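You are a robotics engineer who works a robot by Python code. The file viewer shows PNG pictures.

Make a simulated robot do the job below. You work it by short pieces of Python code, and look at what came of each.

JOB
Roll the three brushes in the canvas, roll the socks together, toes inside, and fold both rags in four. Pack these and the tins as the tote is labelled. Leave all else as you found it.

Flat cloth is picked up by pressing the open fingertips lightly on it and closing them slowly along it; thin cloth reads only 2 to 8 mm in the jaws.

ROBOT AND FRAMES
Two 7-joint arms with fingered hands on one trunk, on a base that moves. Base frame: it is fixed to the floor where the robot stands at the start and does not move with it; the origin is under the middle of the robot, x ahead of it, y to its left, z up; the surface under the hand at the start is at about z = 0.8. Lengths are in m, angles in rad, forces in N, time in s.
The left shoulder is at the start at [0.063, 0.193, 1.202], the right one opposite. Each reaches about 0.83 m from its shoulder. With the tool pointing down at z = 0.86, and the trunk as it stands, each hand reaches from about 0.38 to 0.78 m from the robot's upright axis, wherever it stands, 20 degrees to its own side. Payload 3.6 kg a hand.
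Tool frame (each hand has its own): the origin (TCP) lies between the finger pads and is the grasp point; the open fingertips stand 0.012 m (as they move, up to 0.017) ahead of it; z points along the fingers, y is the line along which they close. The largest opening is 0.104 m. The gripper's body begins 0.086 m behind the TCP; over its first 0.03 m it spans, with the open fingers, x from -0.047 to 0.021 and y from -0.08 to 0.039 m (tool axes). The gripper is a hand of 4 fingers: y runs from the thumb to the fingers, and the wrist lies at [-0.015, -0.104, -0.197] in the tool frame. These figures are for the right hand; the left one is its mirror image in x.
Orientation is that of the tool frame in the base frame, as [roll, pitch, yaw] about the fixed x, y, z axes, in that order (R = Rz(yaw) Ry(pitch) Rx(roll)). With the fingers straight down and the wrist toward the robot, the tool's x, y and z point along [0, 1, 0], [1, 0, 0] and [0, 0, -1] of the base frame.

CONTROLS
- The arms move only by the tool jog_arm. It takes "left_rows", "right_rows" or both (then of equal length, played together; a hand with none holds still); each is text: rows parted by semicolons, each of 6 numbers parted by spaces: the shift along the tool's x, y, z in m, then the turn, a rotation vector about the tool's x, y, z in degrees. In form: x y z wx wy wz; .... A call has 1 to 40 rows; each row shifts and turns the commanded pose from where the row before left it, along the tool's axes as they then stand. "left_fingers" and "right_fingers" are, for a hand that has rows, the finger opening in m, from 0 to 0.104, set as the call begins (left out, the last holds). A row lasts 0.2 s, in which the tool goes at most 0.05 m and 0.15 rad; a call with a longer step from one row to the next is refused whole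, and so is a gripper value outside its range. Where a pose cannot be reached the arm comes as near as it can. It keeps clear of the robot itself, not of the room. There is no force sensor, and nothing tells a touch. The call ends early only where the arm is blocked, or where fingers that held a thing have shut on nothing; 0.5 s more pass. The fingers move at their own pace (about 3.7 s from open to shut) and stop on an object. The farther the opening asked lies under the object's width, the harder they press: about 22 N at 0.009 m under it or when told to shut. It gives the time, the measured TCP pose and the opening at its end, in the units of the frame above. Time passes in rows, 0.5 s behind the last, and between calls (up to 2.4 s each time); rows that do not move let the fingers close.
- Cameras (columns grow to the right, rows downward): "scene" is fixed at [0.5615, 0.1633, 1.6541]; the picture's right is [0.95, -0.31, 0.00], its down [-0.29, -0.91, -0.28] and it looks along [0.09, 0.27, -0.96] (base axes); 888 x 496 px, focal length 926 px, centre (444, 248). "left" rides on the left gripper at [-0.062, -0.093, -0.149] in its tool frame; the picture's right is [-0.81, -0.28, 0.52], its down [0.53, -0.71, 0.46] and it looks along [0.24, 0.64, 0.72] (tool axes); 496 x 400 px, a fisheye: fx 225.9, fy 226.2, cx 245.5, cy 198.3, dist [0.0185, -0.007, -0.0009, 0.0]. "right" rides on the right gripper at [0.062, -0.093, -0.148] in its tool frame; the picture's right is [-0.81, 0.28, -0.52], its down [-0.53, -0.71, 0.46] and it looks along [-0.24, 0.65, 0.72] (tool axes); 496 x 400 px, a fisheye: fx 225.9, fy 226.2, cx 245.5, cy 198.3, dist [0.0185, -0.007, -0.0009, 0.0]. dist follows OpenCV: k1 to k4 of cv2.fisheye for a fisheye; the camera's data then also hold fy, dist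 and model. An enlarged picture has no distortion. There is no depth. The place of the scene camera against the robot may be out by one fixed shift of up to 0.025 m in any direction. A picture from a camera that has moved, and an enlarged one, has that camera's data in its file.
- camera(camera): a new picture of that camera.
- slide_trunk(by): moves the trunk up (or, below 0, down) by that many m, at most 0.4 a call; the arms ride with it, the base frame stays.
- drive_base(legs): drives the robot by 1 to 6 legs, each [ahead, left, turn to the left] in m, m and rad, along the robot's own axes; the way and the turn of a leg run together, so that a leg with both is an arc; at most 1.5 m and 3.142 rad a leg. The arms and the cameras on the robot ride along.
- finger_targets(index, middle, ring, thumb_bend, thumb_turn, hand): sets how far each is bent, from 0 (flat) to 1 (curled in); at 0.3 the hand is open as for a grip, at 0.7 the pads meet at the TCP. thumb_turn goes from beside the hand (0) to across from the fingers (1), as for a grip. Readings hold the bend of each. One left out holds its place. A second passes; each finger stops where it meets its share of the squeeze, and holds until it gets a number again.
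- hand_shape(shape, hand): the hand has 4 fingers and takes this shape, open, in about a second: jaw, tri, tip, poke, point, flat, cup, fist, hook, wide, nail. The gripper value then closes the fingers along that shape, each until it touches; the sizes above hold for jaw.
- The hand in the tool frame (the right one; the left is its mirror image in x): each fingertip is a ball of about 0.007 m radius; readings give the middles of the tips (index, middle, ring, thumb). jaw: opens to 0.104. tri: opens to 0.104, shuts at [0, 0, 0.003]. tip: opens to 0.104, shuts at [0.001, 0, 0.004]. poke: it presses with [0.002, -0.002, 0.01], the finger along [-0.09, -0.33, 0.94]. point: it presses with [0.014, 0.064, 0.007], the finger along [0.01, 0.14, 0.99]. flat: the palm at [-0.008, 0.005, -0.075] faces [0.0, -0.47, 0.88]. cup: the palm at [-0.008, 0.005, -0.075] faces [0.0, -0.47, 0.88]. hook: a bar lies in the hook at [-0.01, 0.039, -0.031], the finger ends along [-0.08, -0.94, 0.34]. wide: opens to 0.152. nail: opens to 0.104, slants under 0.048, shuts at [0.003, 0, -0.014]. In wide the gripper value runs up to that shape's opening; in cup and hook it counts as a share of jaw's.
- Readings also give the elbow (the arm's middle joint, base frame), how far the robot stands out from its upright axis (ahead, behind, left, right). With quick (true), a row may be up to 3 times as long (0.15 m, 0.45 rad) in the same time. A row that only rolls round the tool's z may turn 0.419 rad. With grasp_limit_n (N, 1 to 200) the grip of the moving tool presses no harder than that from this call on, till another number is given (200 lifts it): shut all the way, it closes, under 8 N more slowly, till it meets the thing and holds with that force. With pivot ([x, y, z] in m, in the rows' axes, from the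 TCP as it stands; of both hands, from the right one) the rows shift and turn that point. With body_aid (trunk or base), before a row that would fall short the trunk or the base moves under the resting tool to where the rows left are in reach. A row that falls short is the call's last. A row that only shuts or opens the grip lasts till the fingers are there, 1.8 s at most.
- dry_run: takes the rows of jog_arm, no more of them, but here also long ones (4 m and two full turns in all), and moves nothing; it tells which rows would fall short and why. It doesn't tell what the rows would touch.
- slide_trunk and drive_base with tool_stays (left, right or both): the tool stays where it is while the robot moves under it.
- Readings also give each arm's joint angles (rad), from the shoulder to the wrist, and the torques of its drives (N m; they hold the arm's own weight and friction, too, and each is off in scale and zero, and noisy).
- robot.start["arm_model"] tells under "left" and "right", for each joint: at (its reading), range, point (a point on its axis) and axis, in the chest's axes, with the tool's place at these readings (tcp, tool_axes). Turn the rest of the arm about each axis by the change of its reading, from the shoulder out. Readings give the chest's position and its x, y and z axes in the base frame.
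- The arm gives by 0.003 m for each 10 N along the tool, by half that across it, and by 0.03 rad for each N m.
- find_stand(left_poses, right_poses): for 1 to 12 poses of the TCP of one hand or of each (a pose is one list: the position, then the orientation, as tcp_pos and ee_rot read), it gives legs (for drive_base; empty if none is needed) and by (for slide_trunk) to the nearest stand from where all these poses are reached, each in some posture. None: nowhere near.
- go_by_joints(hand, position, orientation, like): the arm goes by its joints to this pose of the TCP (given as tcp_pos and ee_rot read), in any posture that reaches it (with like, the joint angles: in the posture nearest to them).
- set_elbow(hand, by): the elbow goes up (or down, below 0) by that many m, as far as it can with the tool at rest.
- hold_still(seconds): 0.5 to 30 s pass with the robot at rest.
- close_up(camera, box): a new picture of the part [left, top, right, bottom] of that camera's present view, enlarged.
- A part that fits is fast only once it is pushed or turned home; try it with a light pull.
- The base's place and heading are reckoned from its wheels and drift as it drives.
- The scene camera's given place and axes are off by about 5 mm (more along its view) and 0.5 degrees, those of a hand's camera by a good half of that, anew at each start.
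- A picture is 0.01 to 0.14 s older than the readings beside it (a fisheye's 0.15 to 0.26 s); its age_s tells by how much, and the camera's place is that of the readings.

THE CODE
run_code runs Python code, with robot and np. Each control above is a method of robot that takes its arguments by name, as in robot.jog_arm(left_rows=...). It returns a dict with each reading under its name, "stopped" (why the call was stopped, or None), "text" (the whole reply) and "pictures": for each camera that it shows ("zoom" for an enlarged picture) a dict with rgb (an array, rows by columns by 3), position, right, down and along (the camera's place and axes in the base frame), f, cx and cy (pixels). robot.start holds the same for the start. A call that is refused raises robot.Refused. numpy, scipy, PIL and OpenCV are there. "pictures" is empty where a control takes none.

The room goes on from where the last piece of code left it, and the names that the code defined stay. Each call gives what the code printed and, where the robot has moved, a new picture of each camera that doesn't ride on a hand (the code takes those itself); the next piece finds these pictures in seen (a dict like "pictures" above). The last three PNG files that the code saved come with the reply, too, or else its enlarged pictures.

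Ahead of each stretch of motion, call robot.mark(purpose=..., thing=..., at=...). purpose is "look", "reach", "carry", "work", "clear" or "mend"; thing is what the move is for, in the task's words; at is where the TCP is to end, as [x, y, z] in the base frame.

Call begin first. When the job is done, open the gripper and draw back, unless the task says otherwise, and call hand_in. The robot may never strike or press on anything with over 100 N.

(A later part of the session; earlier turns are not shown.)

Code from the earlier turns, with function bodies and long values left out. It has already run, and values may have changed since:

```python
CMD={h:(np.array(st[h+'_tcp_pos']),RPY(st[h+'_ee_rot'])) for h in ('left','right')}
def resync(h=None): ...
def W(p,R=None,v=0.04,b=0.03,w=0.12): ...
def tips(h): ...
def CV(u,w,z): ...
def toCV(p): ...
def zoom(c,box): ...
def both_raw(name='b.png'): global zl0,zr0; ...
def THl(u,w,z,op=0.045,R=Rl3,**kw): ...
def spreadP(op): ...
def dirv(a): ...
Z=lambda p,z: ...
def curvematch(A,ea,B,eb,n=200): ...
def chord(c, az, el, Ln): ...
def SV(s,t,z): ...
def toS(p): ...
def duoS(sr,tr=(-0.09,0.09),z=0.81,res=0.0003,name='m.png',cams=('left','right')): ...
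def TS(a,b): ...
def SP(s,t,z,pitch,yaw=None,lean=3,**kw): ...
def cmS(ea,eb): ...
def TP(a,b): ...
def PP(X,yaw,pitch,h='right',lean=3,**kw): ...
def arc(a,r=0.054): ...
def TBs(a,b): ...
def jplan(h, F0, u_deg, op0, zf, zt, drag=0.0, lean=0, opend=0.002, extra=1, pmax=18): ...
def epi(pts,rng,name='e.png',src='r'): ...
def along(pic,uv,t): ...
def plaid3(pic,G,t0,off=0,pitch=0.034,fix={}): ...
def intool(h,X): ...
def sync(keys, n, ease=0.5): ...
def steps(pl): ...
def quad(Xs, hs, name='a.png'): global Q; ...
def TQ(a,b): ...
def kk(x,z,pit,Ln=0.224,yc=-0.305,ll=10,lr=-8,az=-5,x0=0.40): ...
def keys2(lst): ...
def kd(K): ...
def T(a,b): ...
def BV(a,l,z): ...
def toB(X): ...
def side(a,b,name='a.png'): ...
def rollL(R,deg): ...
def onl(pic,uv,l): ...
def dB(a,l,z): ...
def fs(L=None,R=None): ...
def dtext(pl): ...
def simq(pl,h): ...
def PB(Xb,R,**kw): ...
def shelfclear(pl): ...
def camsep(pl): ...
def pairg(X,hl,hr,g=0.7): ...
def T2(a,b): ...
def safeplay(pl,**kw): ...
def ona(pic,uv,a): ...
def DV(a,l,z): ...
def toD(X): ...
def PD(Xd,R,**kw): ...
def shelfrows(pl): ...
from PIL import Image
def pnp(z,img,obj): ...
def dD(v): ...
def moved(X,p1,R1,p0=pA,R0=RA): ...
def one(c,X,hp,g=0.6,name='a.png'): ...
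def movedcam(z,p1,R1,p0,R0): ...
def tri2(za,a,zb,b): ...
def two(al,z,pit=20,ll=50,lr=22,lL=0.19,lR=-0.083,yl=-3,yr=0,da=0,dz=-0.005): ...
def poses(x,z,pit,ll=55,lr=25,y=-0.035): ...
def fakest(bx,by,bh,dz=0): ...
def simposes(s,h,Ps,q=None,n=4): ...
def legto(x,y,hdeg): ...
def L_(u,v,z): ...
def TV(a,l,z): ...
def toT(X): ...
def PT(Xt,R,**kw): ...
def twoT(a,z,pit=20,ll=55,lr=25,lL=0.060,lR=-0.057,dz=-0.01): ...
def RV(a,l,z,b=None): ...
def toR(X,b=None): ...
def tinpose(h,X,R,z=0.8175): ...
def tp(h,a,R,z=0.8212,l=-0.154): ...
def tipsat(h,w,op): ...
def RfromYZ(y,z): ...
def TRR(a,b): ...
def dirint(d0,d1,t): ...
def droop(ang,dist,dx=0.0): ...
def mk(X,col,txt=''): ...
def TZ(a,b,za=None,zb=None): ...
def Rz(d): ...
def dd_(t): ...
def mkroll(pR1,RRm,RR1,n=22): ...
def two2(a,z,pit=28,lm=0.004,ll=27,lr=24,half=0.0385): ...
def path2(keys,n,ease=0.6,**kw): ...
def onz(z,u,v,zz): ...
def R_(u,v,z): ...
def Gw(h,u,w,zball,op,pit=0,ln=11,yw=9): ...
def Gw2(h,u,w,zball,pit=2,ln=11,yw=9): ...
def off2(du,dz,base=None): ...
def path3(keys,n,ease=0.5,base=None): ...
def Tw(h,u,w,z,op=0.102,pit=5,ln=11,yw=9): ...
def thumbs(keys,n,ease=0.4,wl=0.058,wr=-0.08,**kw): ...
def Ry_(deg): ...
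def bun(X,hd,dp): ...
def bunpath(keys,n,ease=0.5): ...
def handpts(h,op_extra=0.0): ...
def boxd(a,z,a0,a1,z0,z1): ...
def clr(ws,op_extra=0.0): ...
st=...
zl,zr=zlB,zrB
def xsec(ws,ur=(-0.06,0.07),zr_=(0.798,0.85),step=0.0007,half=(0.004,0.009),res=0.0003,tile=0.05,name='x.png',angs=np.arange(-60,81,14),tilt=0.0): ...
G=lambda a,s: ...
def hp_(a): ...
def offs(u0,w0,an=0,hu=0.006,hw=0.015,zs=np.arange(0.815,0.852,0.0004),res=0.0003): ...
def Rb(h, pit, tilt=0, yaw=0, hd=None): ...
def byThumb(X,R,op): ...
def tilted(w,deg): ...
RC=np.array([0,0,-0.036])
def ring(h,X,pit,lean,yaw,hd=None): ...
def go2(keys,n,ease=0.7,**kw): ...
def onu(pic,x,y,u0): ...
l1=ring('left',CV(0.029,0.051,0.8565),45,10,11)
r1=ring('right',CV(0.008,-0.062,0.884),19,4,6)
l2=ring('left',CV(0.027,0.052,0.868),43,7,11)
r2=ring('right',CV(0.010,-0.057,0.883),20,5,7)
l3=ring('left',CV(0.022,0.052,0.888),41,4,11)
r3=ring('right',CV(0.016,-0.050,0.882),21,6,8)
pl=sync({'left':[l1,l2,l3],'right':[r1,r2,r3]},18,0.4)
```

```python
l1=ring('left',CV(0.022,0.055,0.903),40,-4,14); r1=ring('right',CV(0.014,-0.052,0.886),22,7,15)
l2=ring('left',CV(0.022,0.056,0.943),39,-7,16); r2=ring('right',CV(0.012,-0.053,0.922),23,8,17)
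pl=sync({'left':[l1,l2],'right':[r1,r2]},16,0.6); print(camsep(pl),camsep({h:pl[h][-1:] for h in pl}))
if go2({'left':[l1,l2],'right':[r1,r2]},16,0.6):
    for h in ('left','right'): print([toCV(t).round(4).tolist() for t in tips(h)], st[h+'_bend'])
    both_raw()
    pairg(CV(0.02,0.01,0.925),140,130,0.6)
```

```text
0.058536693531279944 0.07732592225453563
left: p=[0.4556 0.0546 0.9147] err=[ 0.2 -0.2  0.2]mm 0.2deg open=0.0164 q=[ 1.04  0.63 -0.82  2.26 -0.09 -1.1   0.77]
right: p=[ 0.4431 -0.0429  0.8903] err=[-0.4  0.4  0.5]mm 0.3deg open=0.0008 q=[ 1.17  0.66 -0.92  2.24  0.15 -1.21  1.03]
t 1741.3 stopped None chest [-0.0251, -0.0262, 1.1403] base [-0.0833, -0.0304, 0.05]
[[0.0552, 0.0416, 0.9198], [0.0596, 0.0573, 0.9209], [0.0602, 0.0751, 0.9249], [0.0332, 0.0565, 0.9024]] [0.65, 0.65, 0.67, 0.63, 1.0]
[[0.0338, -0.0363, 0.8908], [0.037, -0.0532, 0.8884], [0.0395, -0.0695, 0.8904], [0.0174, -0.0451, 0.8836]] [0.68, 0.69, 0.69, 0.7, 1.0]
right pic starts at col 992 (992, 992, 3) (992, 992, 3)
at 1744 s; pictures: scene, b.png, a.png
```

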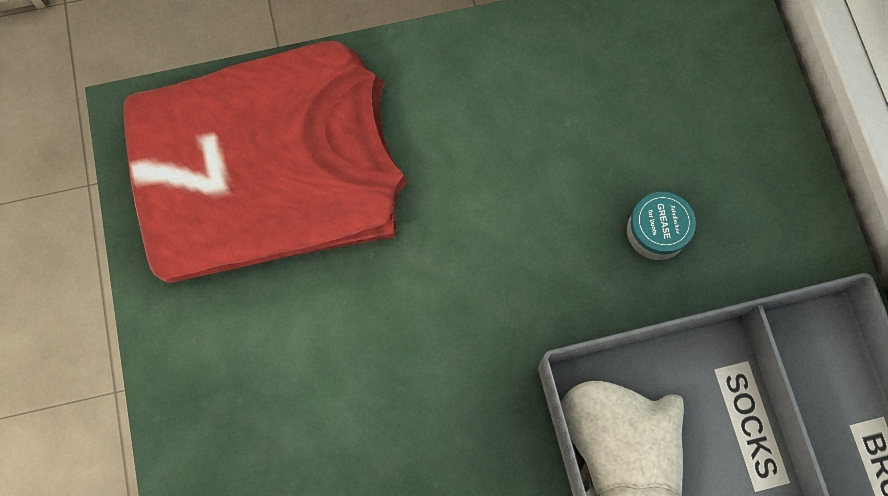

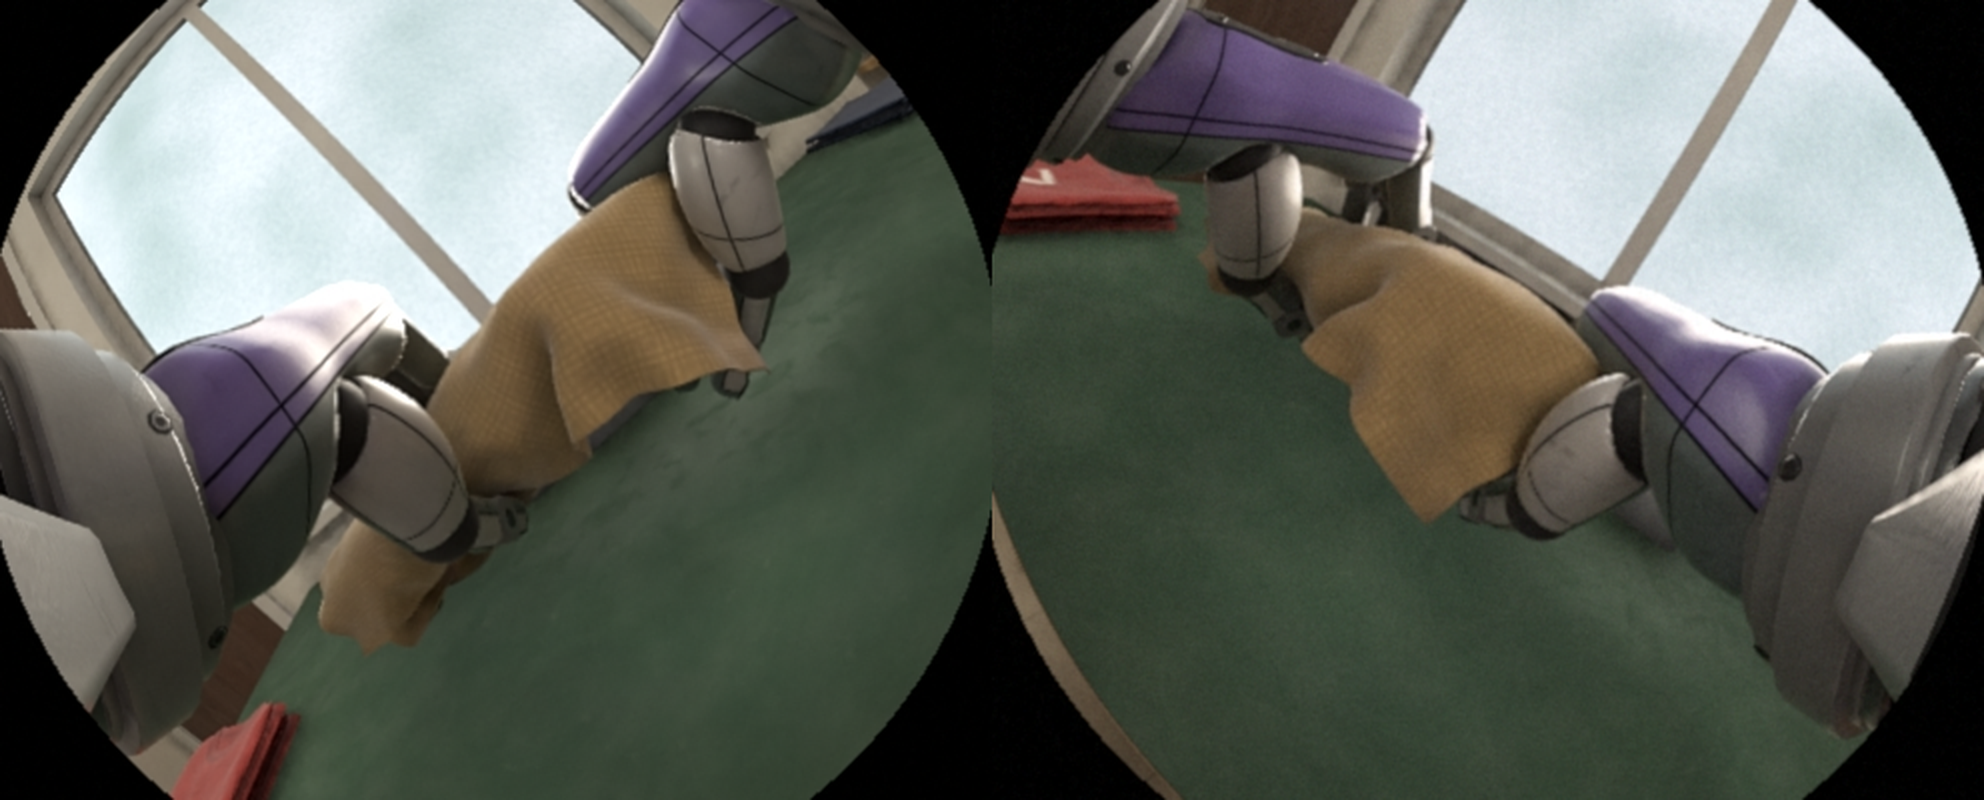

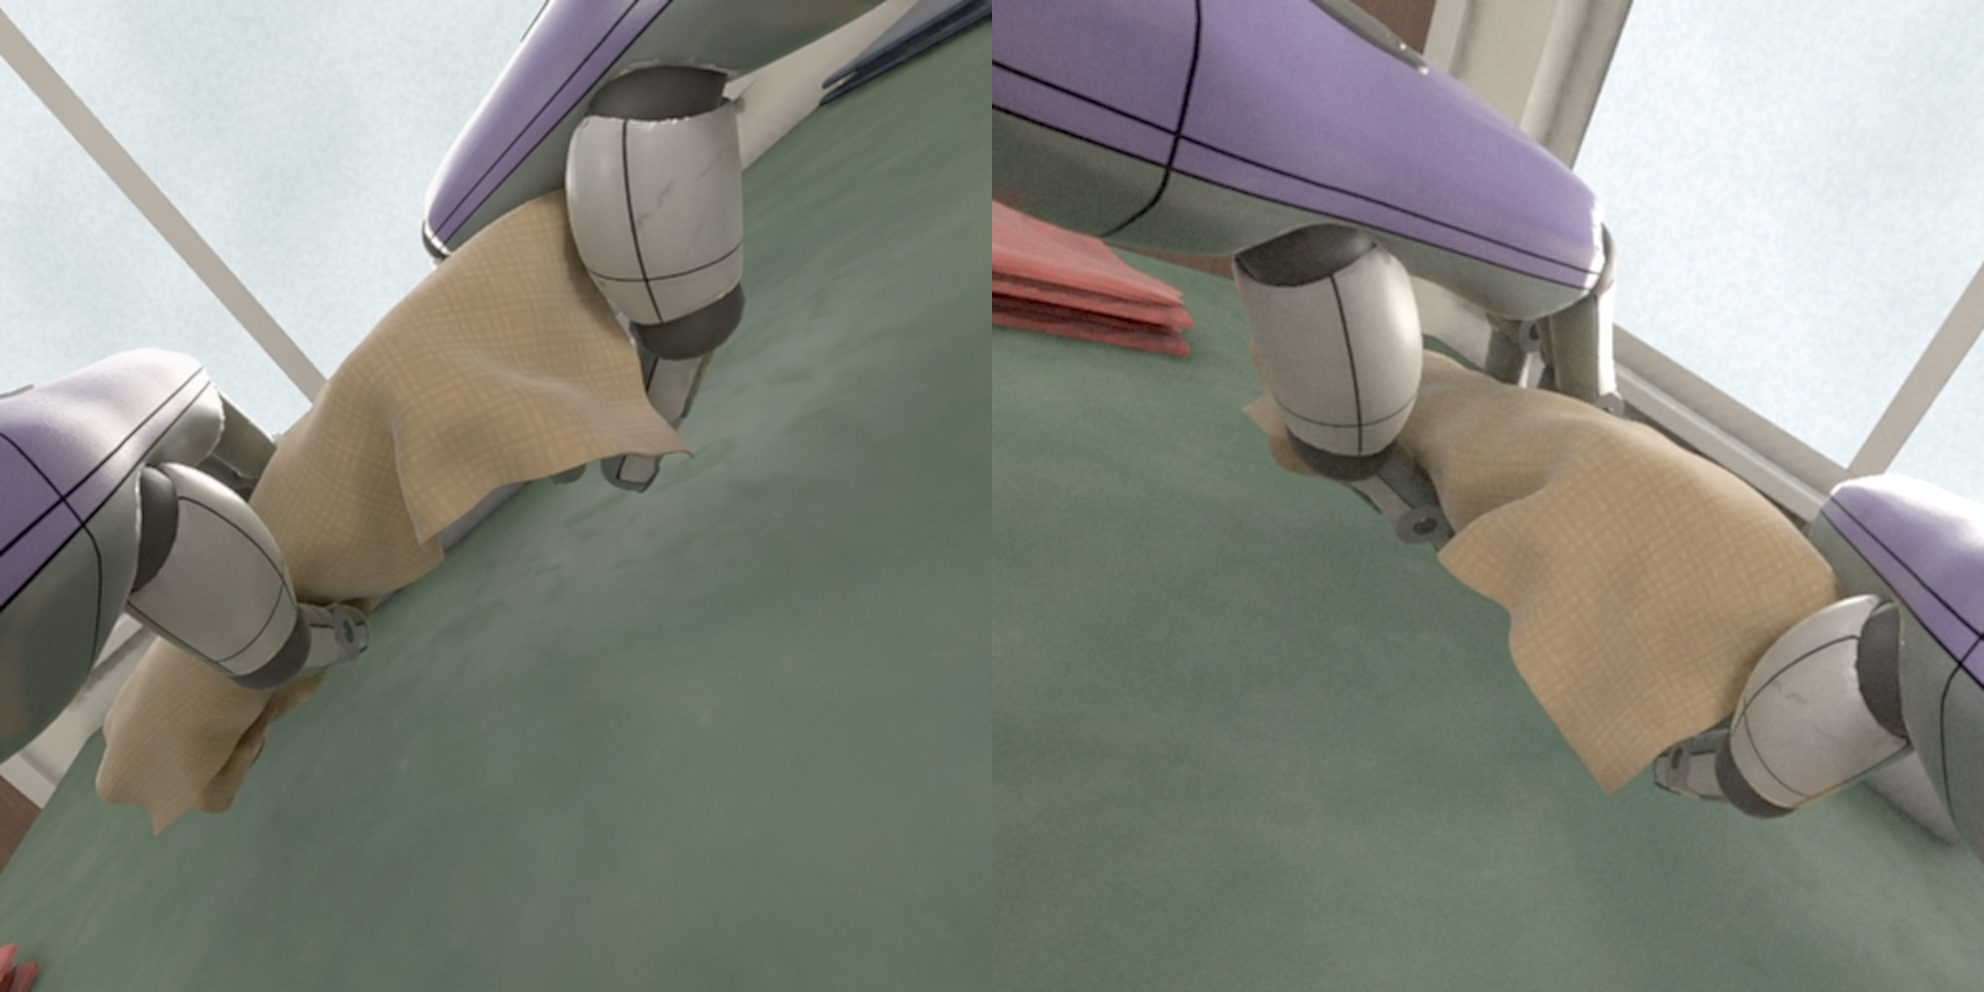

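```python
for nm,a,b in [('L corner',(157,833),(1243,408)),('R corner',(692,455),(1612,793)),('pleat',(420,545),(1440,555)),('hem',(500,485),(1510,640)),('L under',(215,810),(1280,465))]:
    X,e=TBs(a,b); print(nm,toCV(X).round(4),e)
for uu in (0.0,0.02,0.04): 
    print('top',[onu(zl,x/2,y/2,uu)[1:].round(3).tolist() for x,y in [(98,785),(105,720),(160,635),(250,500),(330,385),(440,262),(560,192)]])
print(toCV(zl['position']),toCV(zr['position']))
```

```text
L corner [0.0475 0.1549 0.8912] [0.0006 0.0006]
R corner [-0.0289 -0.0338  0.9019] [0.0004 0.0004]
pleat [-0.0272  0.0249  0.9297] [0.0002 0.0002]
hem [-0.0298  0.0028  0.9256] [0.0023 0.0023]
L under [0.0464 0.1346 0.8814] [0.0008 0.0008]
top [[0.124, 0.932], [0.111, 0.943], [0.086, 0.949], [0.046, 0.959], [0.012, 0.967], [-0.031, 0.971], [-0.068, 0.963]]
top [[0.137, 0.926], [0.122, 0.939], [0.094, 0.946], [0.048, 0.957], [0.008, 0.966], [-0.041, 0.971], [-0.083, 0.962]]
top [[0.151, 0.92], [0.133, 0.935], [0.101, 0.943], [0.049, 0.956], [0.004, 0.965], [-0.051, 0.971], [-0.099, 0.961]]
[-0.13341881  0.03651198  0.97039622] [-0.13328235 -0.03219028  0.99469136]
at 1744 s; pictures: none, as the robot has not moved
```

```python
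resync()
l1=ring('left',CV(0.022,0.056,0.925),27,-5,14); l2=ring('left',CV(0.022,0.056,0.895),12,-3,11); l3=ring('left',CV(0.022,0.056,0.886),2,-2,9)
r1=ring('right',CV(0.004,-0.066,0.922),31,8,19); r2=W(CV(-0.008,-0.058,0.894),Rb('right',43,-8,18)); r3=byThumb(CV(-0.055,-0.055,0.847),Rb('right',50,-8,16),0.098)
print(toCV(r1['p']).round(3),toCV(r3['p']).round(3))
keys={'left':[l1,l2,l3],'right':[r1,r2,r3]}
pl=sync(keys,20,0.6); print(camsep(pl),camsep({h:pl[h][-1:] for h in pl})); print(dtext(pl))
print(simposes(st,'right',[(k['p'],k['R']) for k in keys['right']]).round(2))
```

```text
[ 0.022 -0.057  0.892] [-0.022 -0.053  0.893]
0.07566458789099147 0.1492615563665711
['every row is in reach']
[[ 1.05  0.74 -0.89  2.28 -0.03 -1.03  1.09  0.    0.  ]
 [ 0.8   0.74 -0.86  2.36 -0.48 -0.93  1.24  0.    0.  ]
 [ 0.66  0.67 -0.86  2.34 -0.78 -0.89  1.35  0.    0.  ]]
at 1746 s; pictures: scene
```

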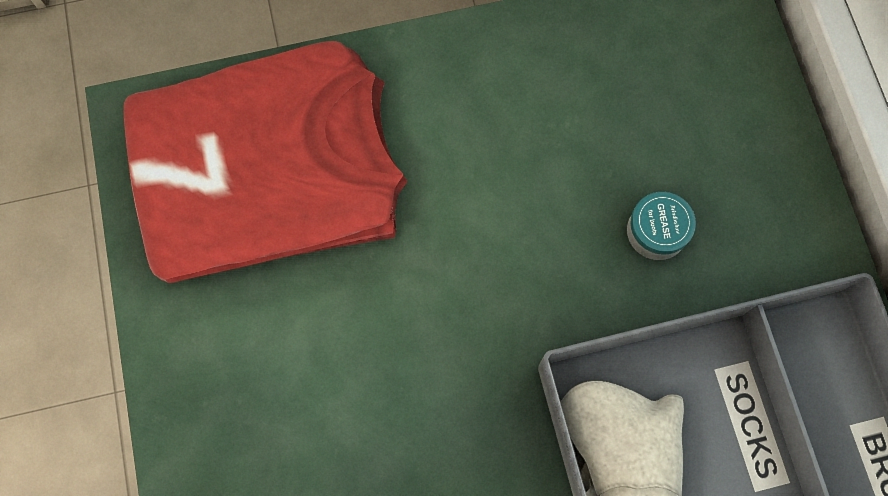

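```python
robot.mark(purpose='work',thing='canvas roll with the brushes',at=l3['p'].tolist())
if go2(keys,23,0.7,rf=0.104):
    for h in ('left','right'): print([toCV(t).round(4).tolist() for t in tips(h)], st[h+'_bend'])
    both_raw()
    pairg(CV(0.01,0.0,0.88),140,140,0.6)
```

```text
left: p=[0.4344 0.0589 0.8502] err=[-0.4  0.6  0.2]mm 0.5deg open=0.0162 q=[ 1.23  0.45 -0.81  2.04  0.38 -1.64  0.73]
right: p=[ 0.3971 -0.0549  0.8927] err=[ 0.6 -0.4 -0.1]mm 0.5deg open=0.0958 q=[ 0.65  0.67 -0.84  2.34 -0.77 -0.86  1.34]
t 1751.4 stopped None chest [-0.025, -0.0263, 1.1402] base [-0.0833, -0.0304, 0.05]
[[0.0363, 0.0492, 0.8466], [0.0386, 0.0654, 0.8471], [0.0425, 0.0822, 0.8517], [0.0067, 0.0606, 0.8468]] [0.65, 0.64, 0.65, 0.64, 1.0]
[[0.0165, -0.0442, 0.9377], [0.0209, -0.0605, 0.9349], [0.0227, -0.0775, 0.9359], [-0.0564, -0.0559, 0.8455]] [0.31, 0.3, 0.3, 0.34, 0.97]
right pic starts at col 992 (992, 992, 3) (992, 992, 3)
at 1754 s; pictures: scene, b.png, a.png
```

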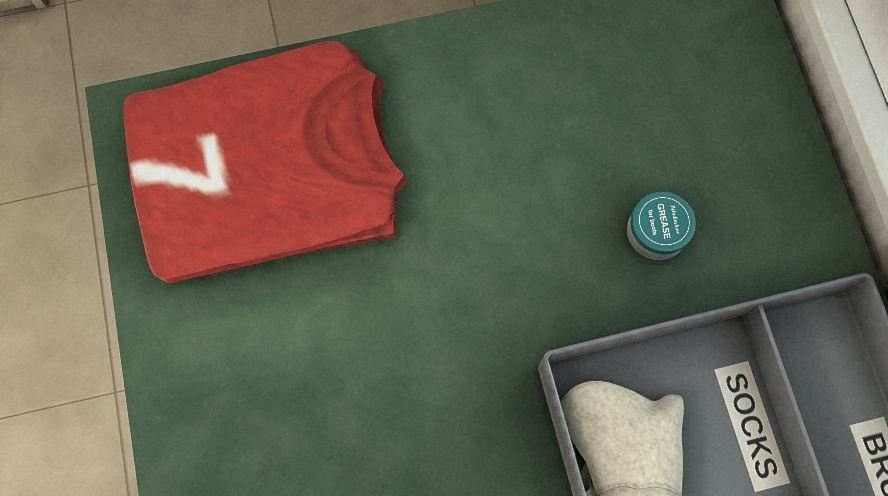

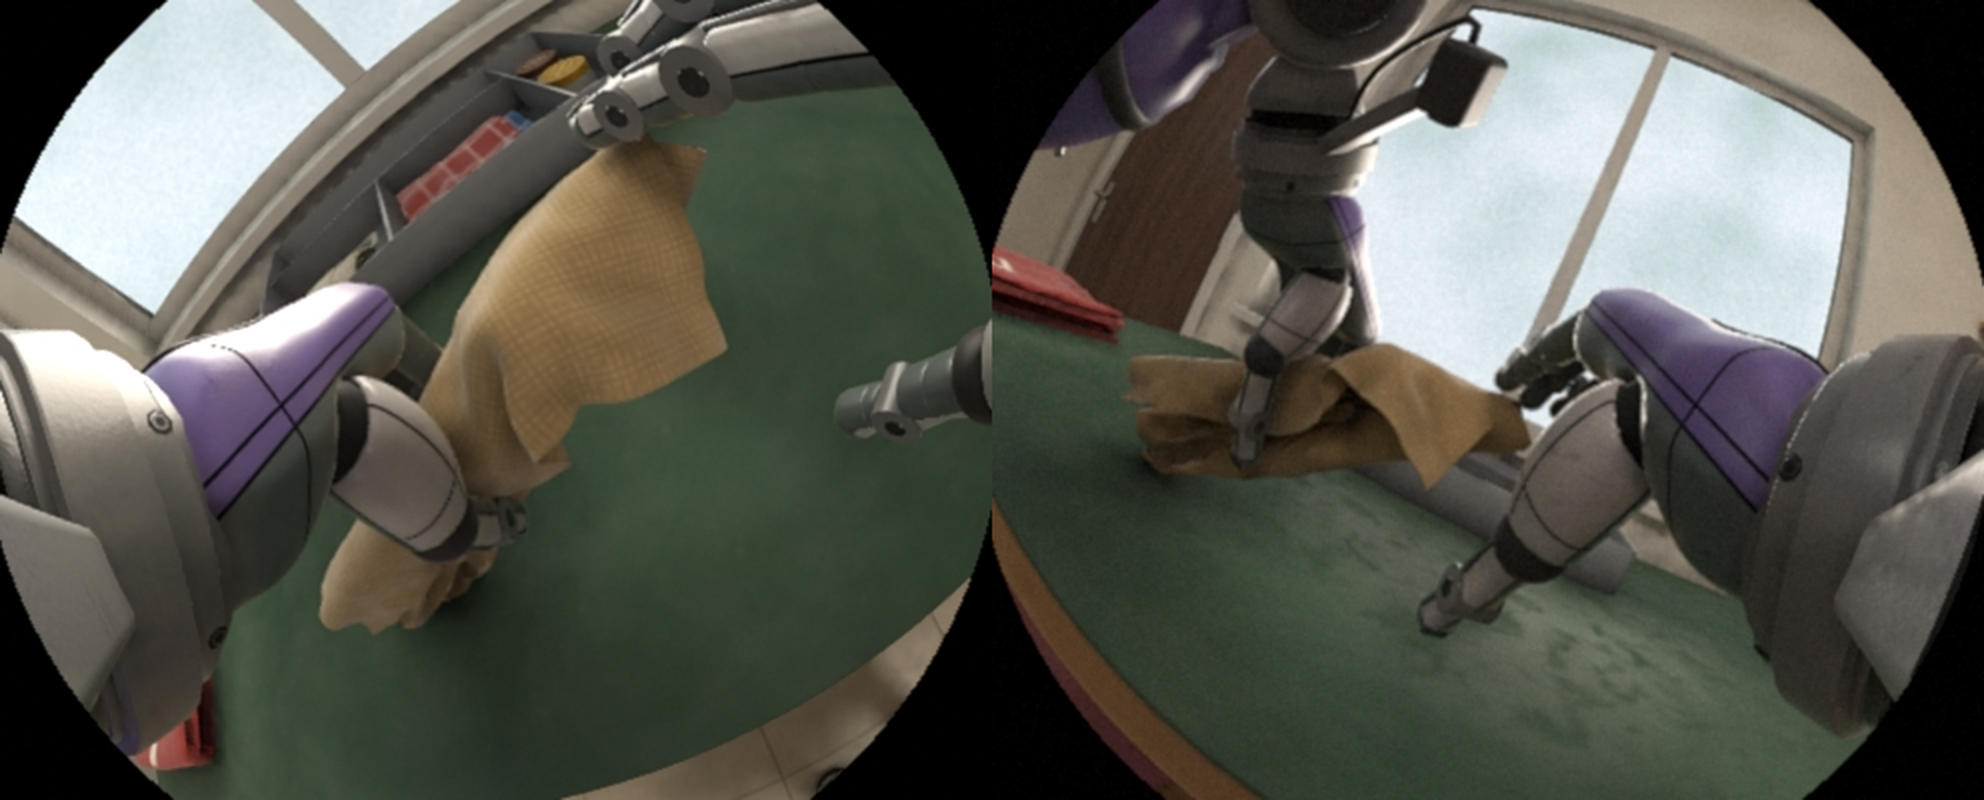

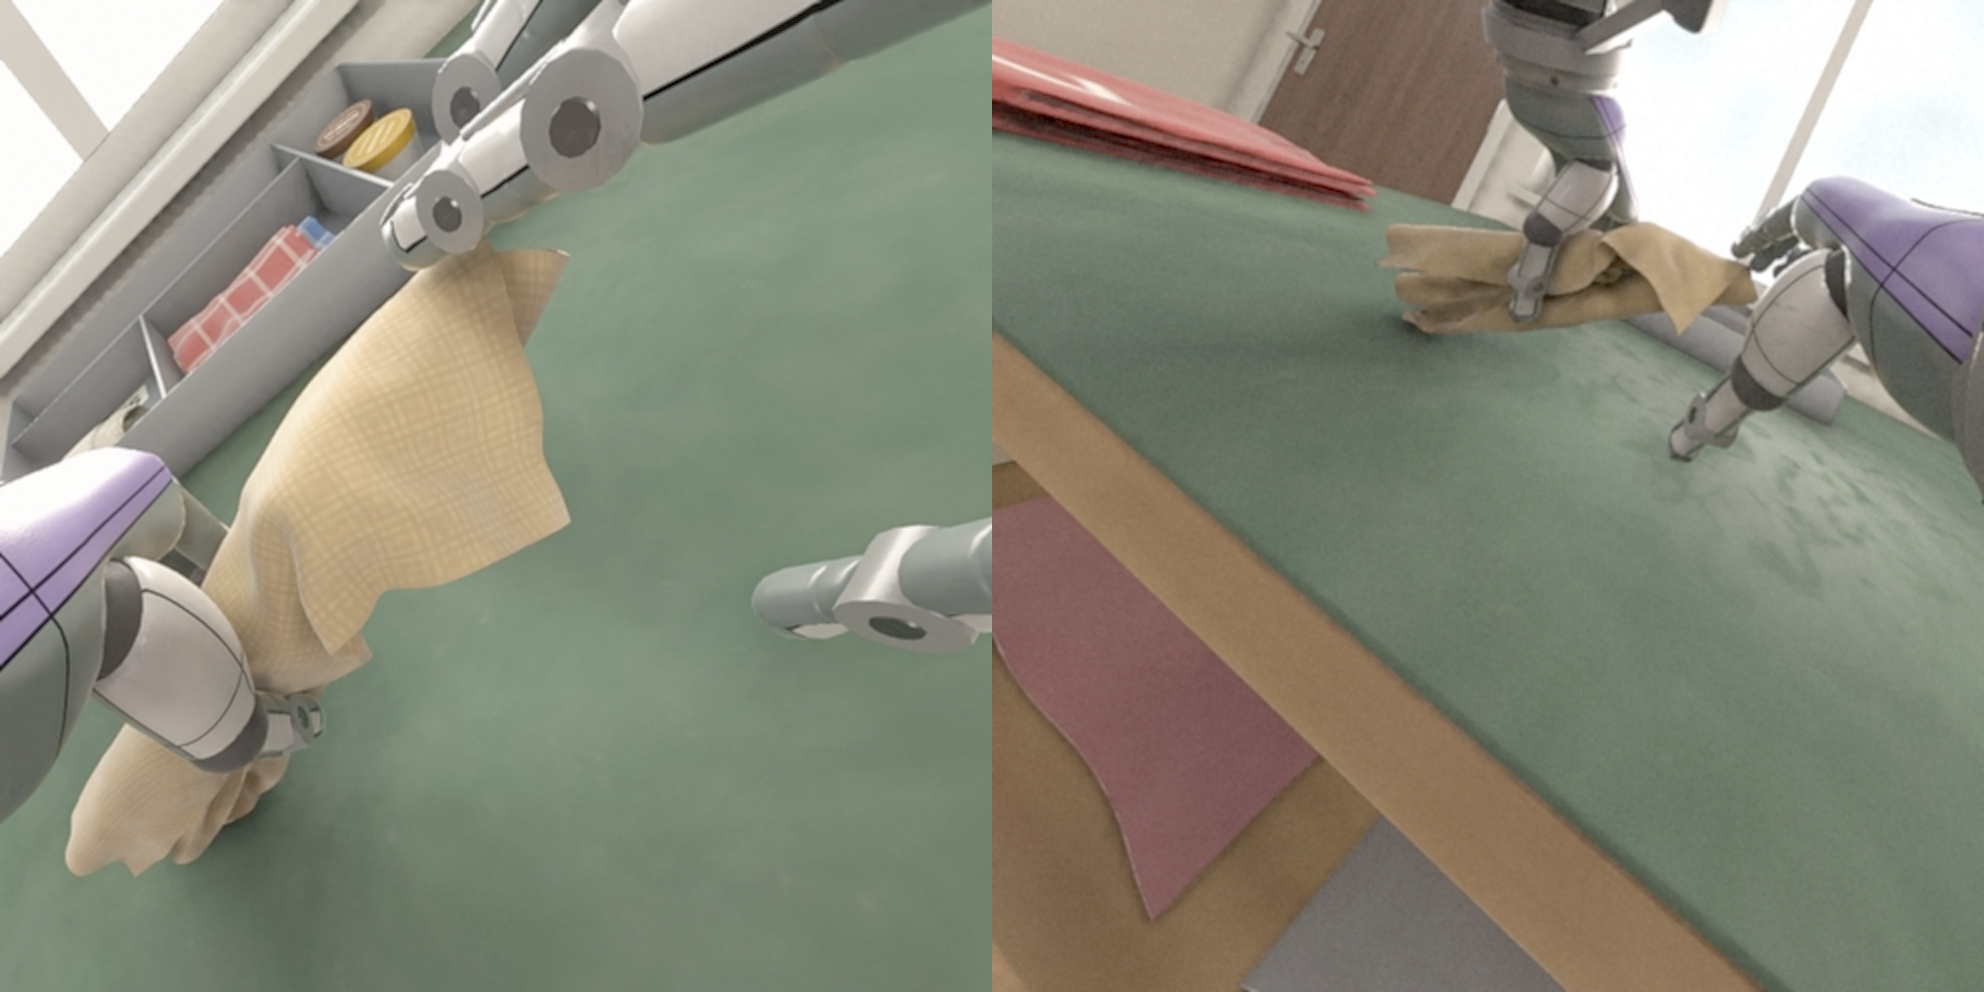

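```python
z1=zoom('right',[55,130,185,260]); z2=zoom('right',[155,130,285,260])
im=np.hstack([z1['rgb'],z2['rgb']]).astype(float)
Image.fromarray((255*np.clip(im/200,0,1)**0.55).astype(np.uint8)).resize((1984,992),Image.LANCZOS).save('m.png')
for nm,a,b in [('L corner',(137,876),(1380,263)),('R corner',(570,520),(1680,331)),('pleat',(330,655),(1602,240)),('inner end',(570,255),(1755,297))]:
    X,e=TBs(a,b); print(nm,toCV(X).round(4),e)
```

```text
L corner [0.0104 0.1573 0.8344] [0.0002 0.0002]
R corner [-0.0232 -0.0333  0.8818] [0.0006 0.0006]
pleat [-0.0254  0.0257  0.909 ] [0.0009 0.0009]
inner end [ 0.0045 -0.0675  0.9158] [0.0006 0.0006]
at 1756 s; pictures: m.png
```

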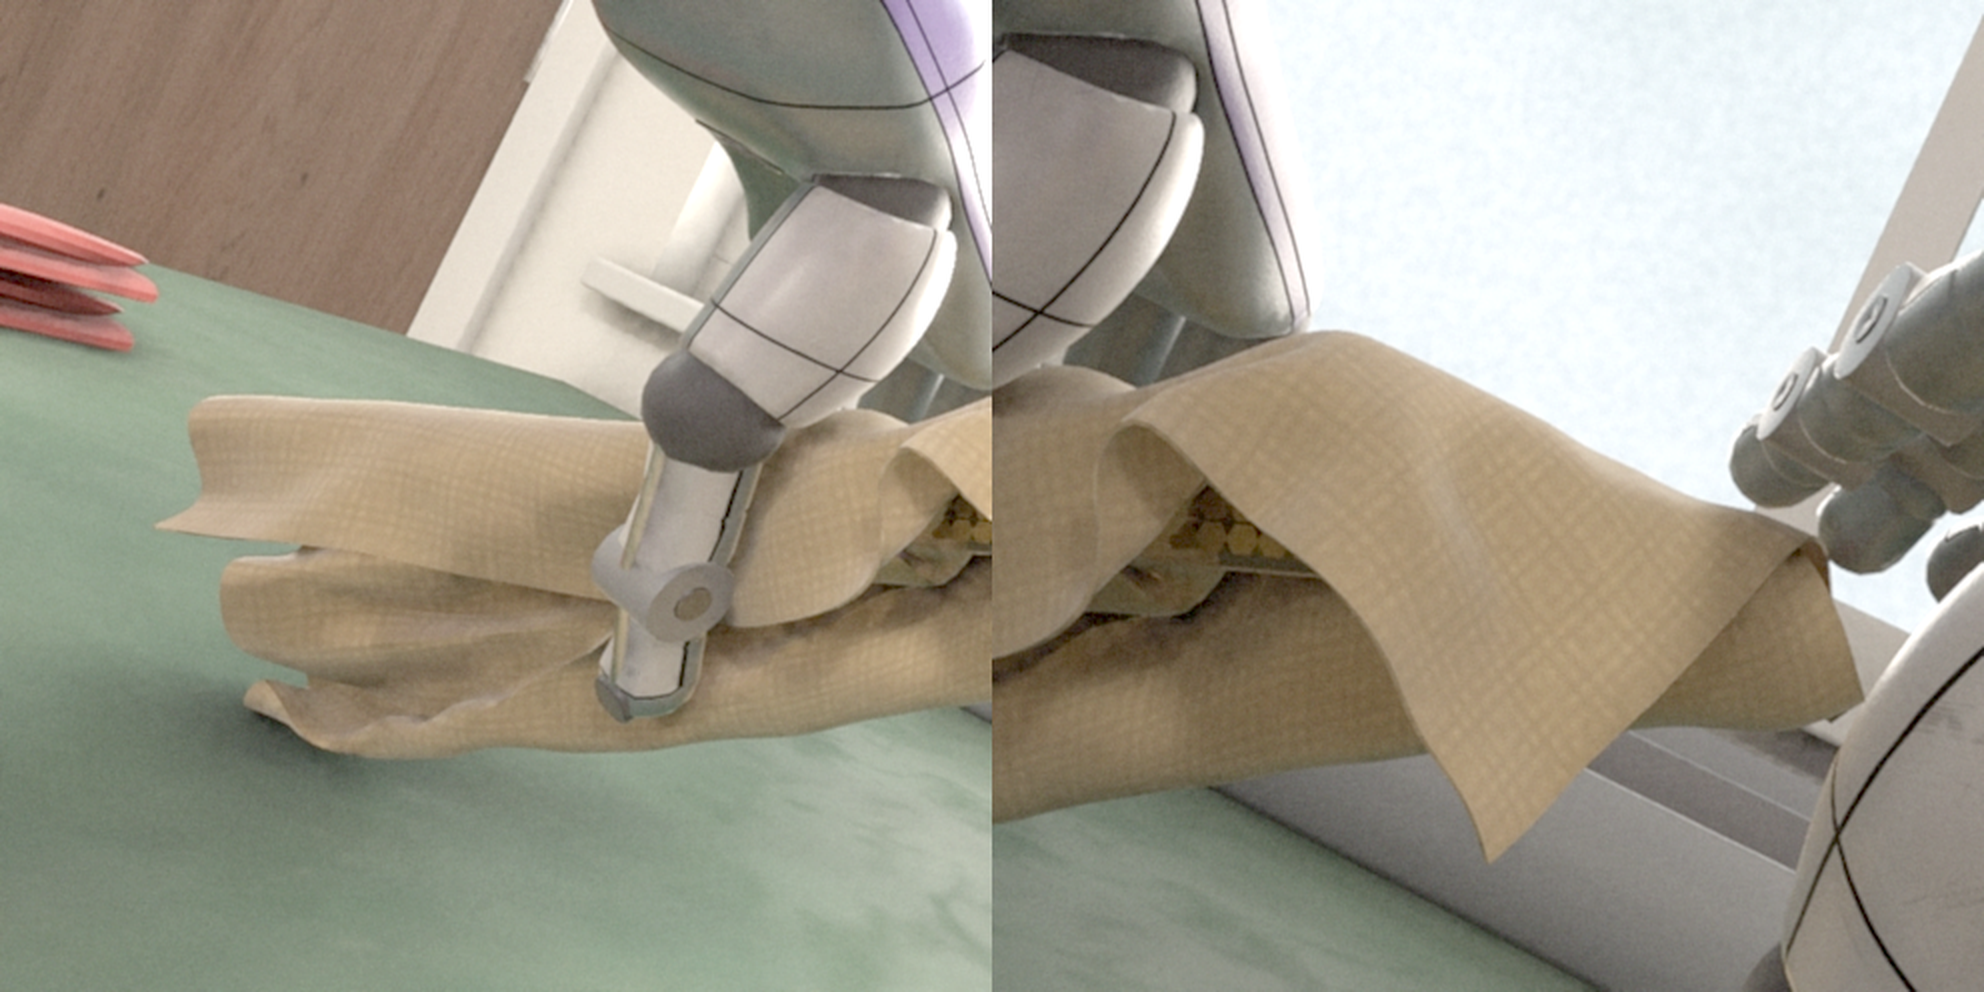

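```python
z1=zoom('right',[65,170,145,250]); z2=zoom('right',[155,170,215,230])
im=np.hstack([z1['rgb'],z2['rgb']]).astype(float)
Image.fromarray((255*np.clip(im/170,0,1)**0.5).astype(np.uint8)).resize((1984,992),Image.LANCZOS).save('m.png')
z=one('left',CV(0.02,0.12,0.83),50,0.6,'n.png')
```

```text
at 1761 s; pictures: m.png, n.png
```

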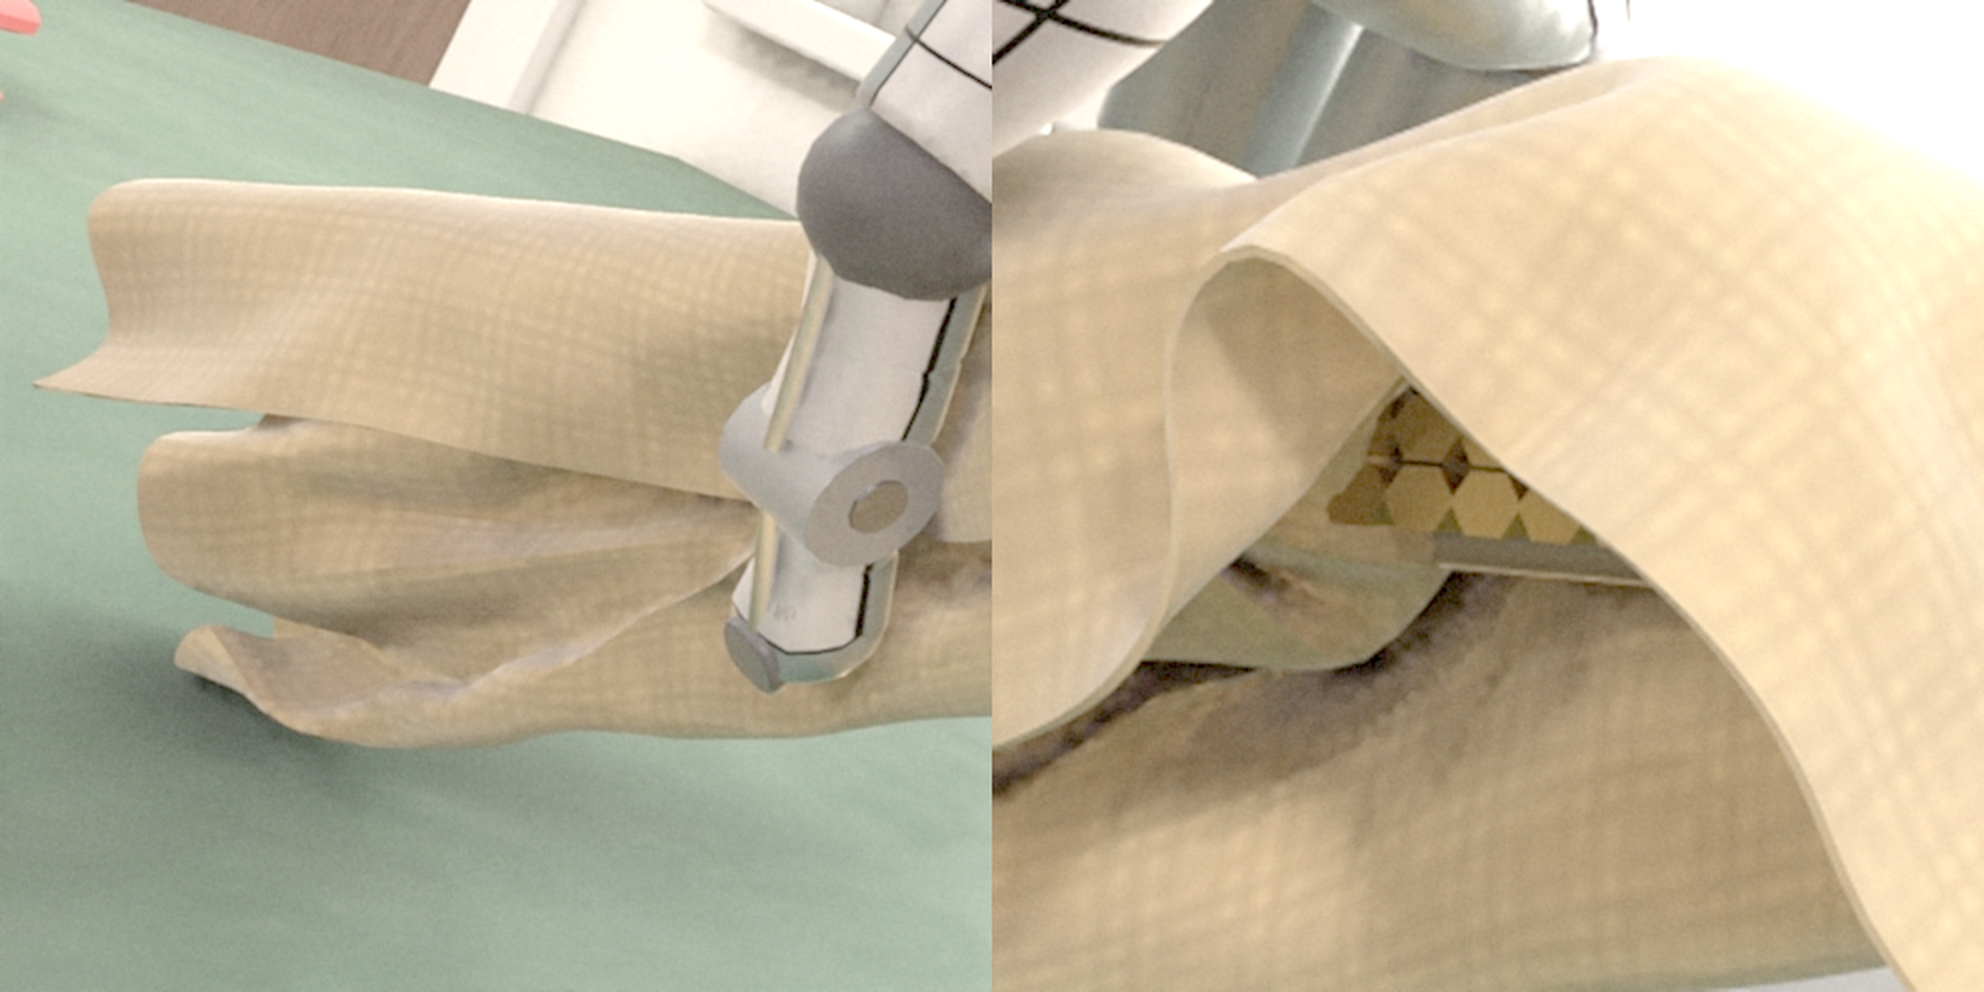

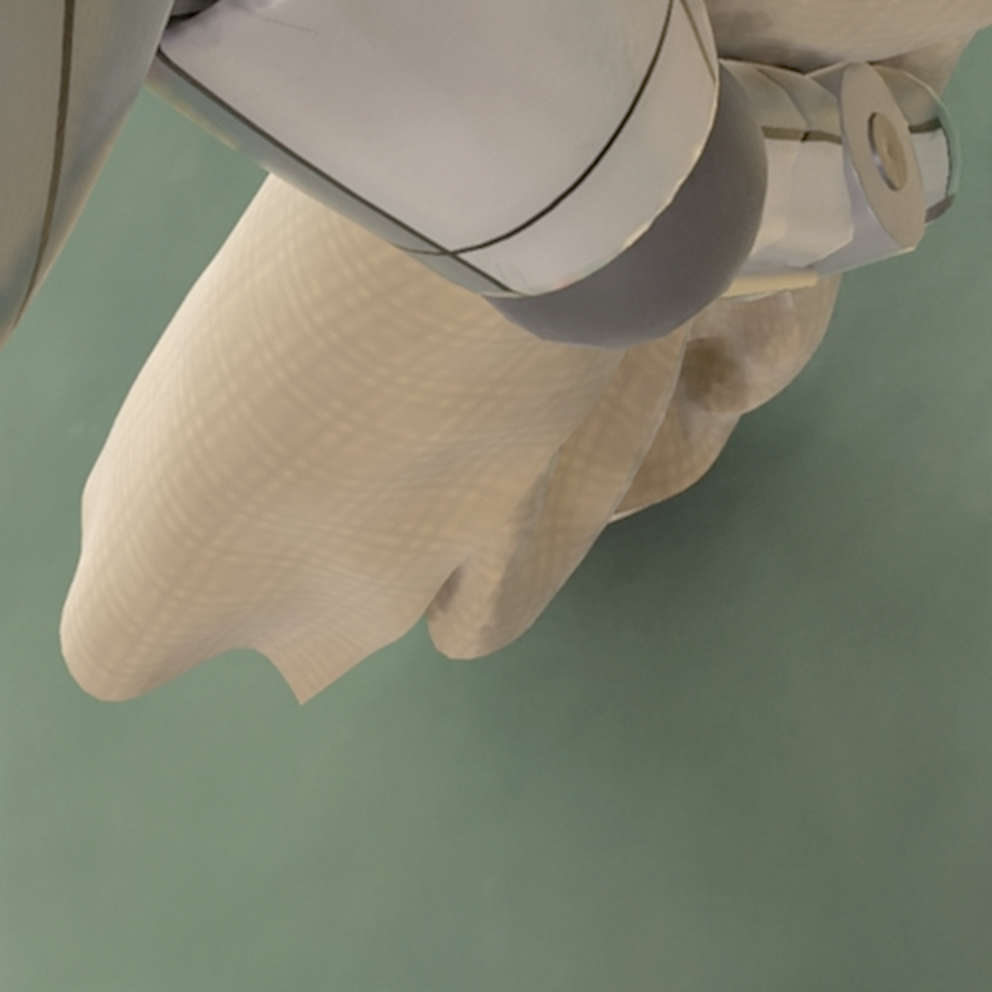

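```python
resync()
RLd=Rb('left',8,-12,3)
l1=W(CV(0.040,0.045,0.858),Rb('left',4,-8,6)); l2=W(CV(0.085,0.020,0.848),RLd); l3=W(CV(0.095,0.015,0.8175),RLd)
print([toCV(l3['p']+RLd@np.array(t)).round(4).tolist() for t in st['left_fingertips']],[toCV(t).round(4).tolist() for t in tipsat('left',l3,0.06)])
r1=W(CV(-0.022,-0.115,0.905),Rb('right',42,-8,16)); r2=W(CV(0.01,-0.175,0.91),Rb('right',28,-10,14)); r3=W(CV(0.05,-0.19,0.905),Rb('right',14,-10,12))
keys={'left':[l1,l2,l3],'right':[r1,r2,r3]}
pl=sync(keys,20,0.7); print(camsep(pl))
robot.mark(purpose='mend',thing='canvas roll with the brushes',at=l3['p'].tolist())
if go2(keys,20,0.7,rf=0.05):
    for h in ('left','right'): print([toCV(t).round(4).tolist() for t in tips(h)], st[h+'_bend'])
    pairg(CV(0.09,-0.01,0.83),130,110,0.6)
```

```text
[[0.1095, 0.0084, 0.8145], [0.11, 0.0244, 0.8175], [0.1117, 0.0406, 0.825], [0.079, 0.0171, 0.8125]] [[0.1319, 0.0053, 0.8171], [0.1336, 0.0219, 0.8206], [0.1346, 0.0377, 0.828], [0.0585, 0.0202, 0.8099]]
0.14810257738192706
left: p=[0.5081 0.0197 0.8175] err=[-0.8 -1.1 -0. ]mm 0.1deg open=0.0162 q=[ 1.34  0.23 -0.98  1.66  0.09 -1.54  0.77]
right: p=[ 0.4761 -0.1869  0.9053] err=[-0.4 -0.3  0.3]mm 0.6deg open=0.05 q=[ 1.26  1.08 -0.81  2.13  0.68 -0.97  0.93]
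t 1765.8 stopped None chest [-0.025, -0.0263, 1.1398] base [-0.0833, -0.0304, 0.05]
[[0.1086, 0.0073, 0.8144], [0.1091, 0.0234, 0.8175], [0.1108, 0.0396, 0.825], [0.0791, 0.0155, 0.8131]] [0.65, 0.65, 0.65, 0.64, 1.0]
[[0.0798, -0.1804, 0.9118], [0.0825, -0.1963, 0.9077], [0.0857, -0.2142, 0.9094], [0.0185, -0.1927, 0.8923]] [0.51, 0.51, 0.51, 0.5, 1.0]
right pic starts at col 992 (992, 992, 3) (992, 992, 3)
at 1767 s; pictures: scene, a.png
```

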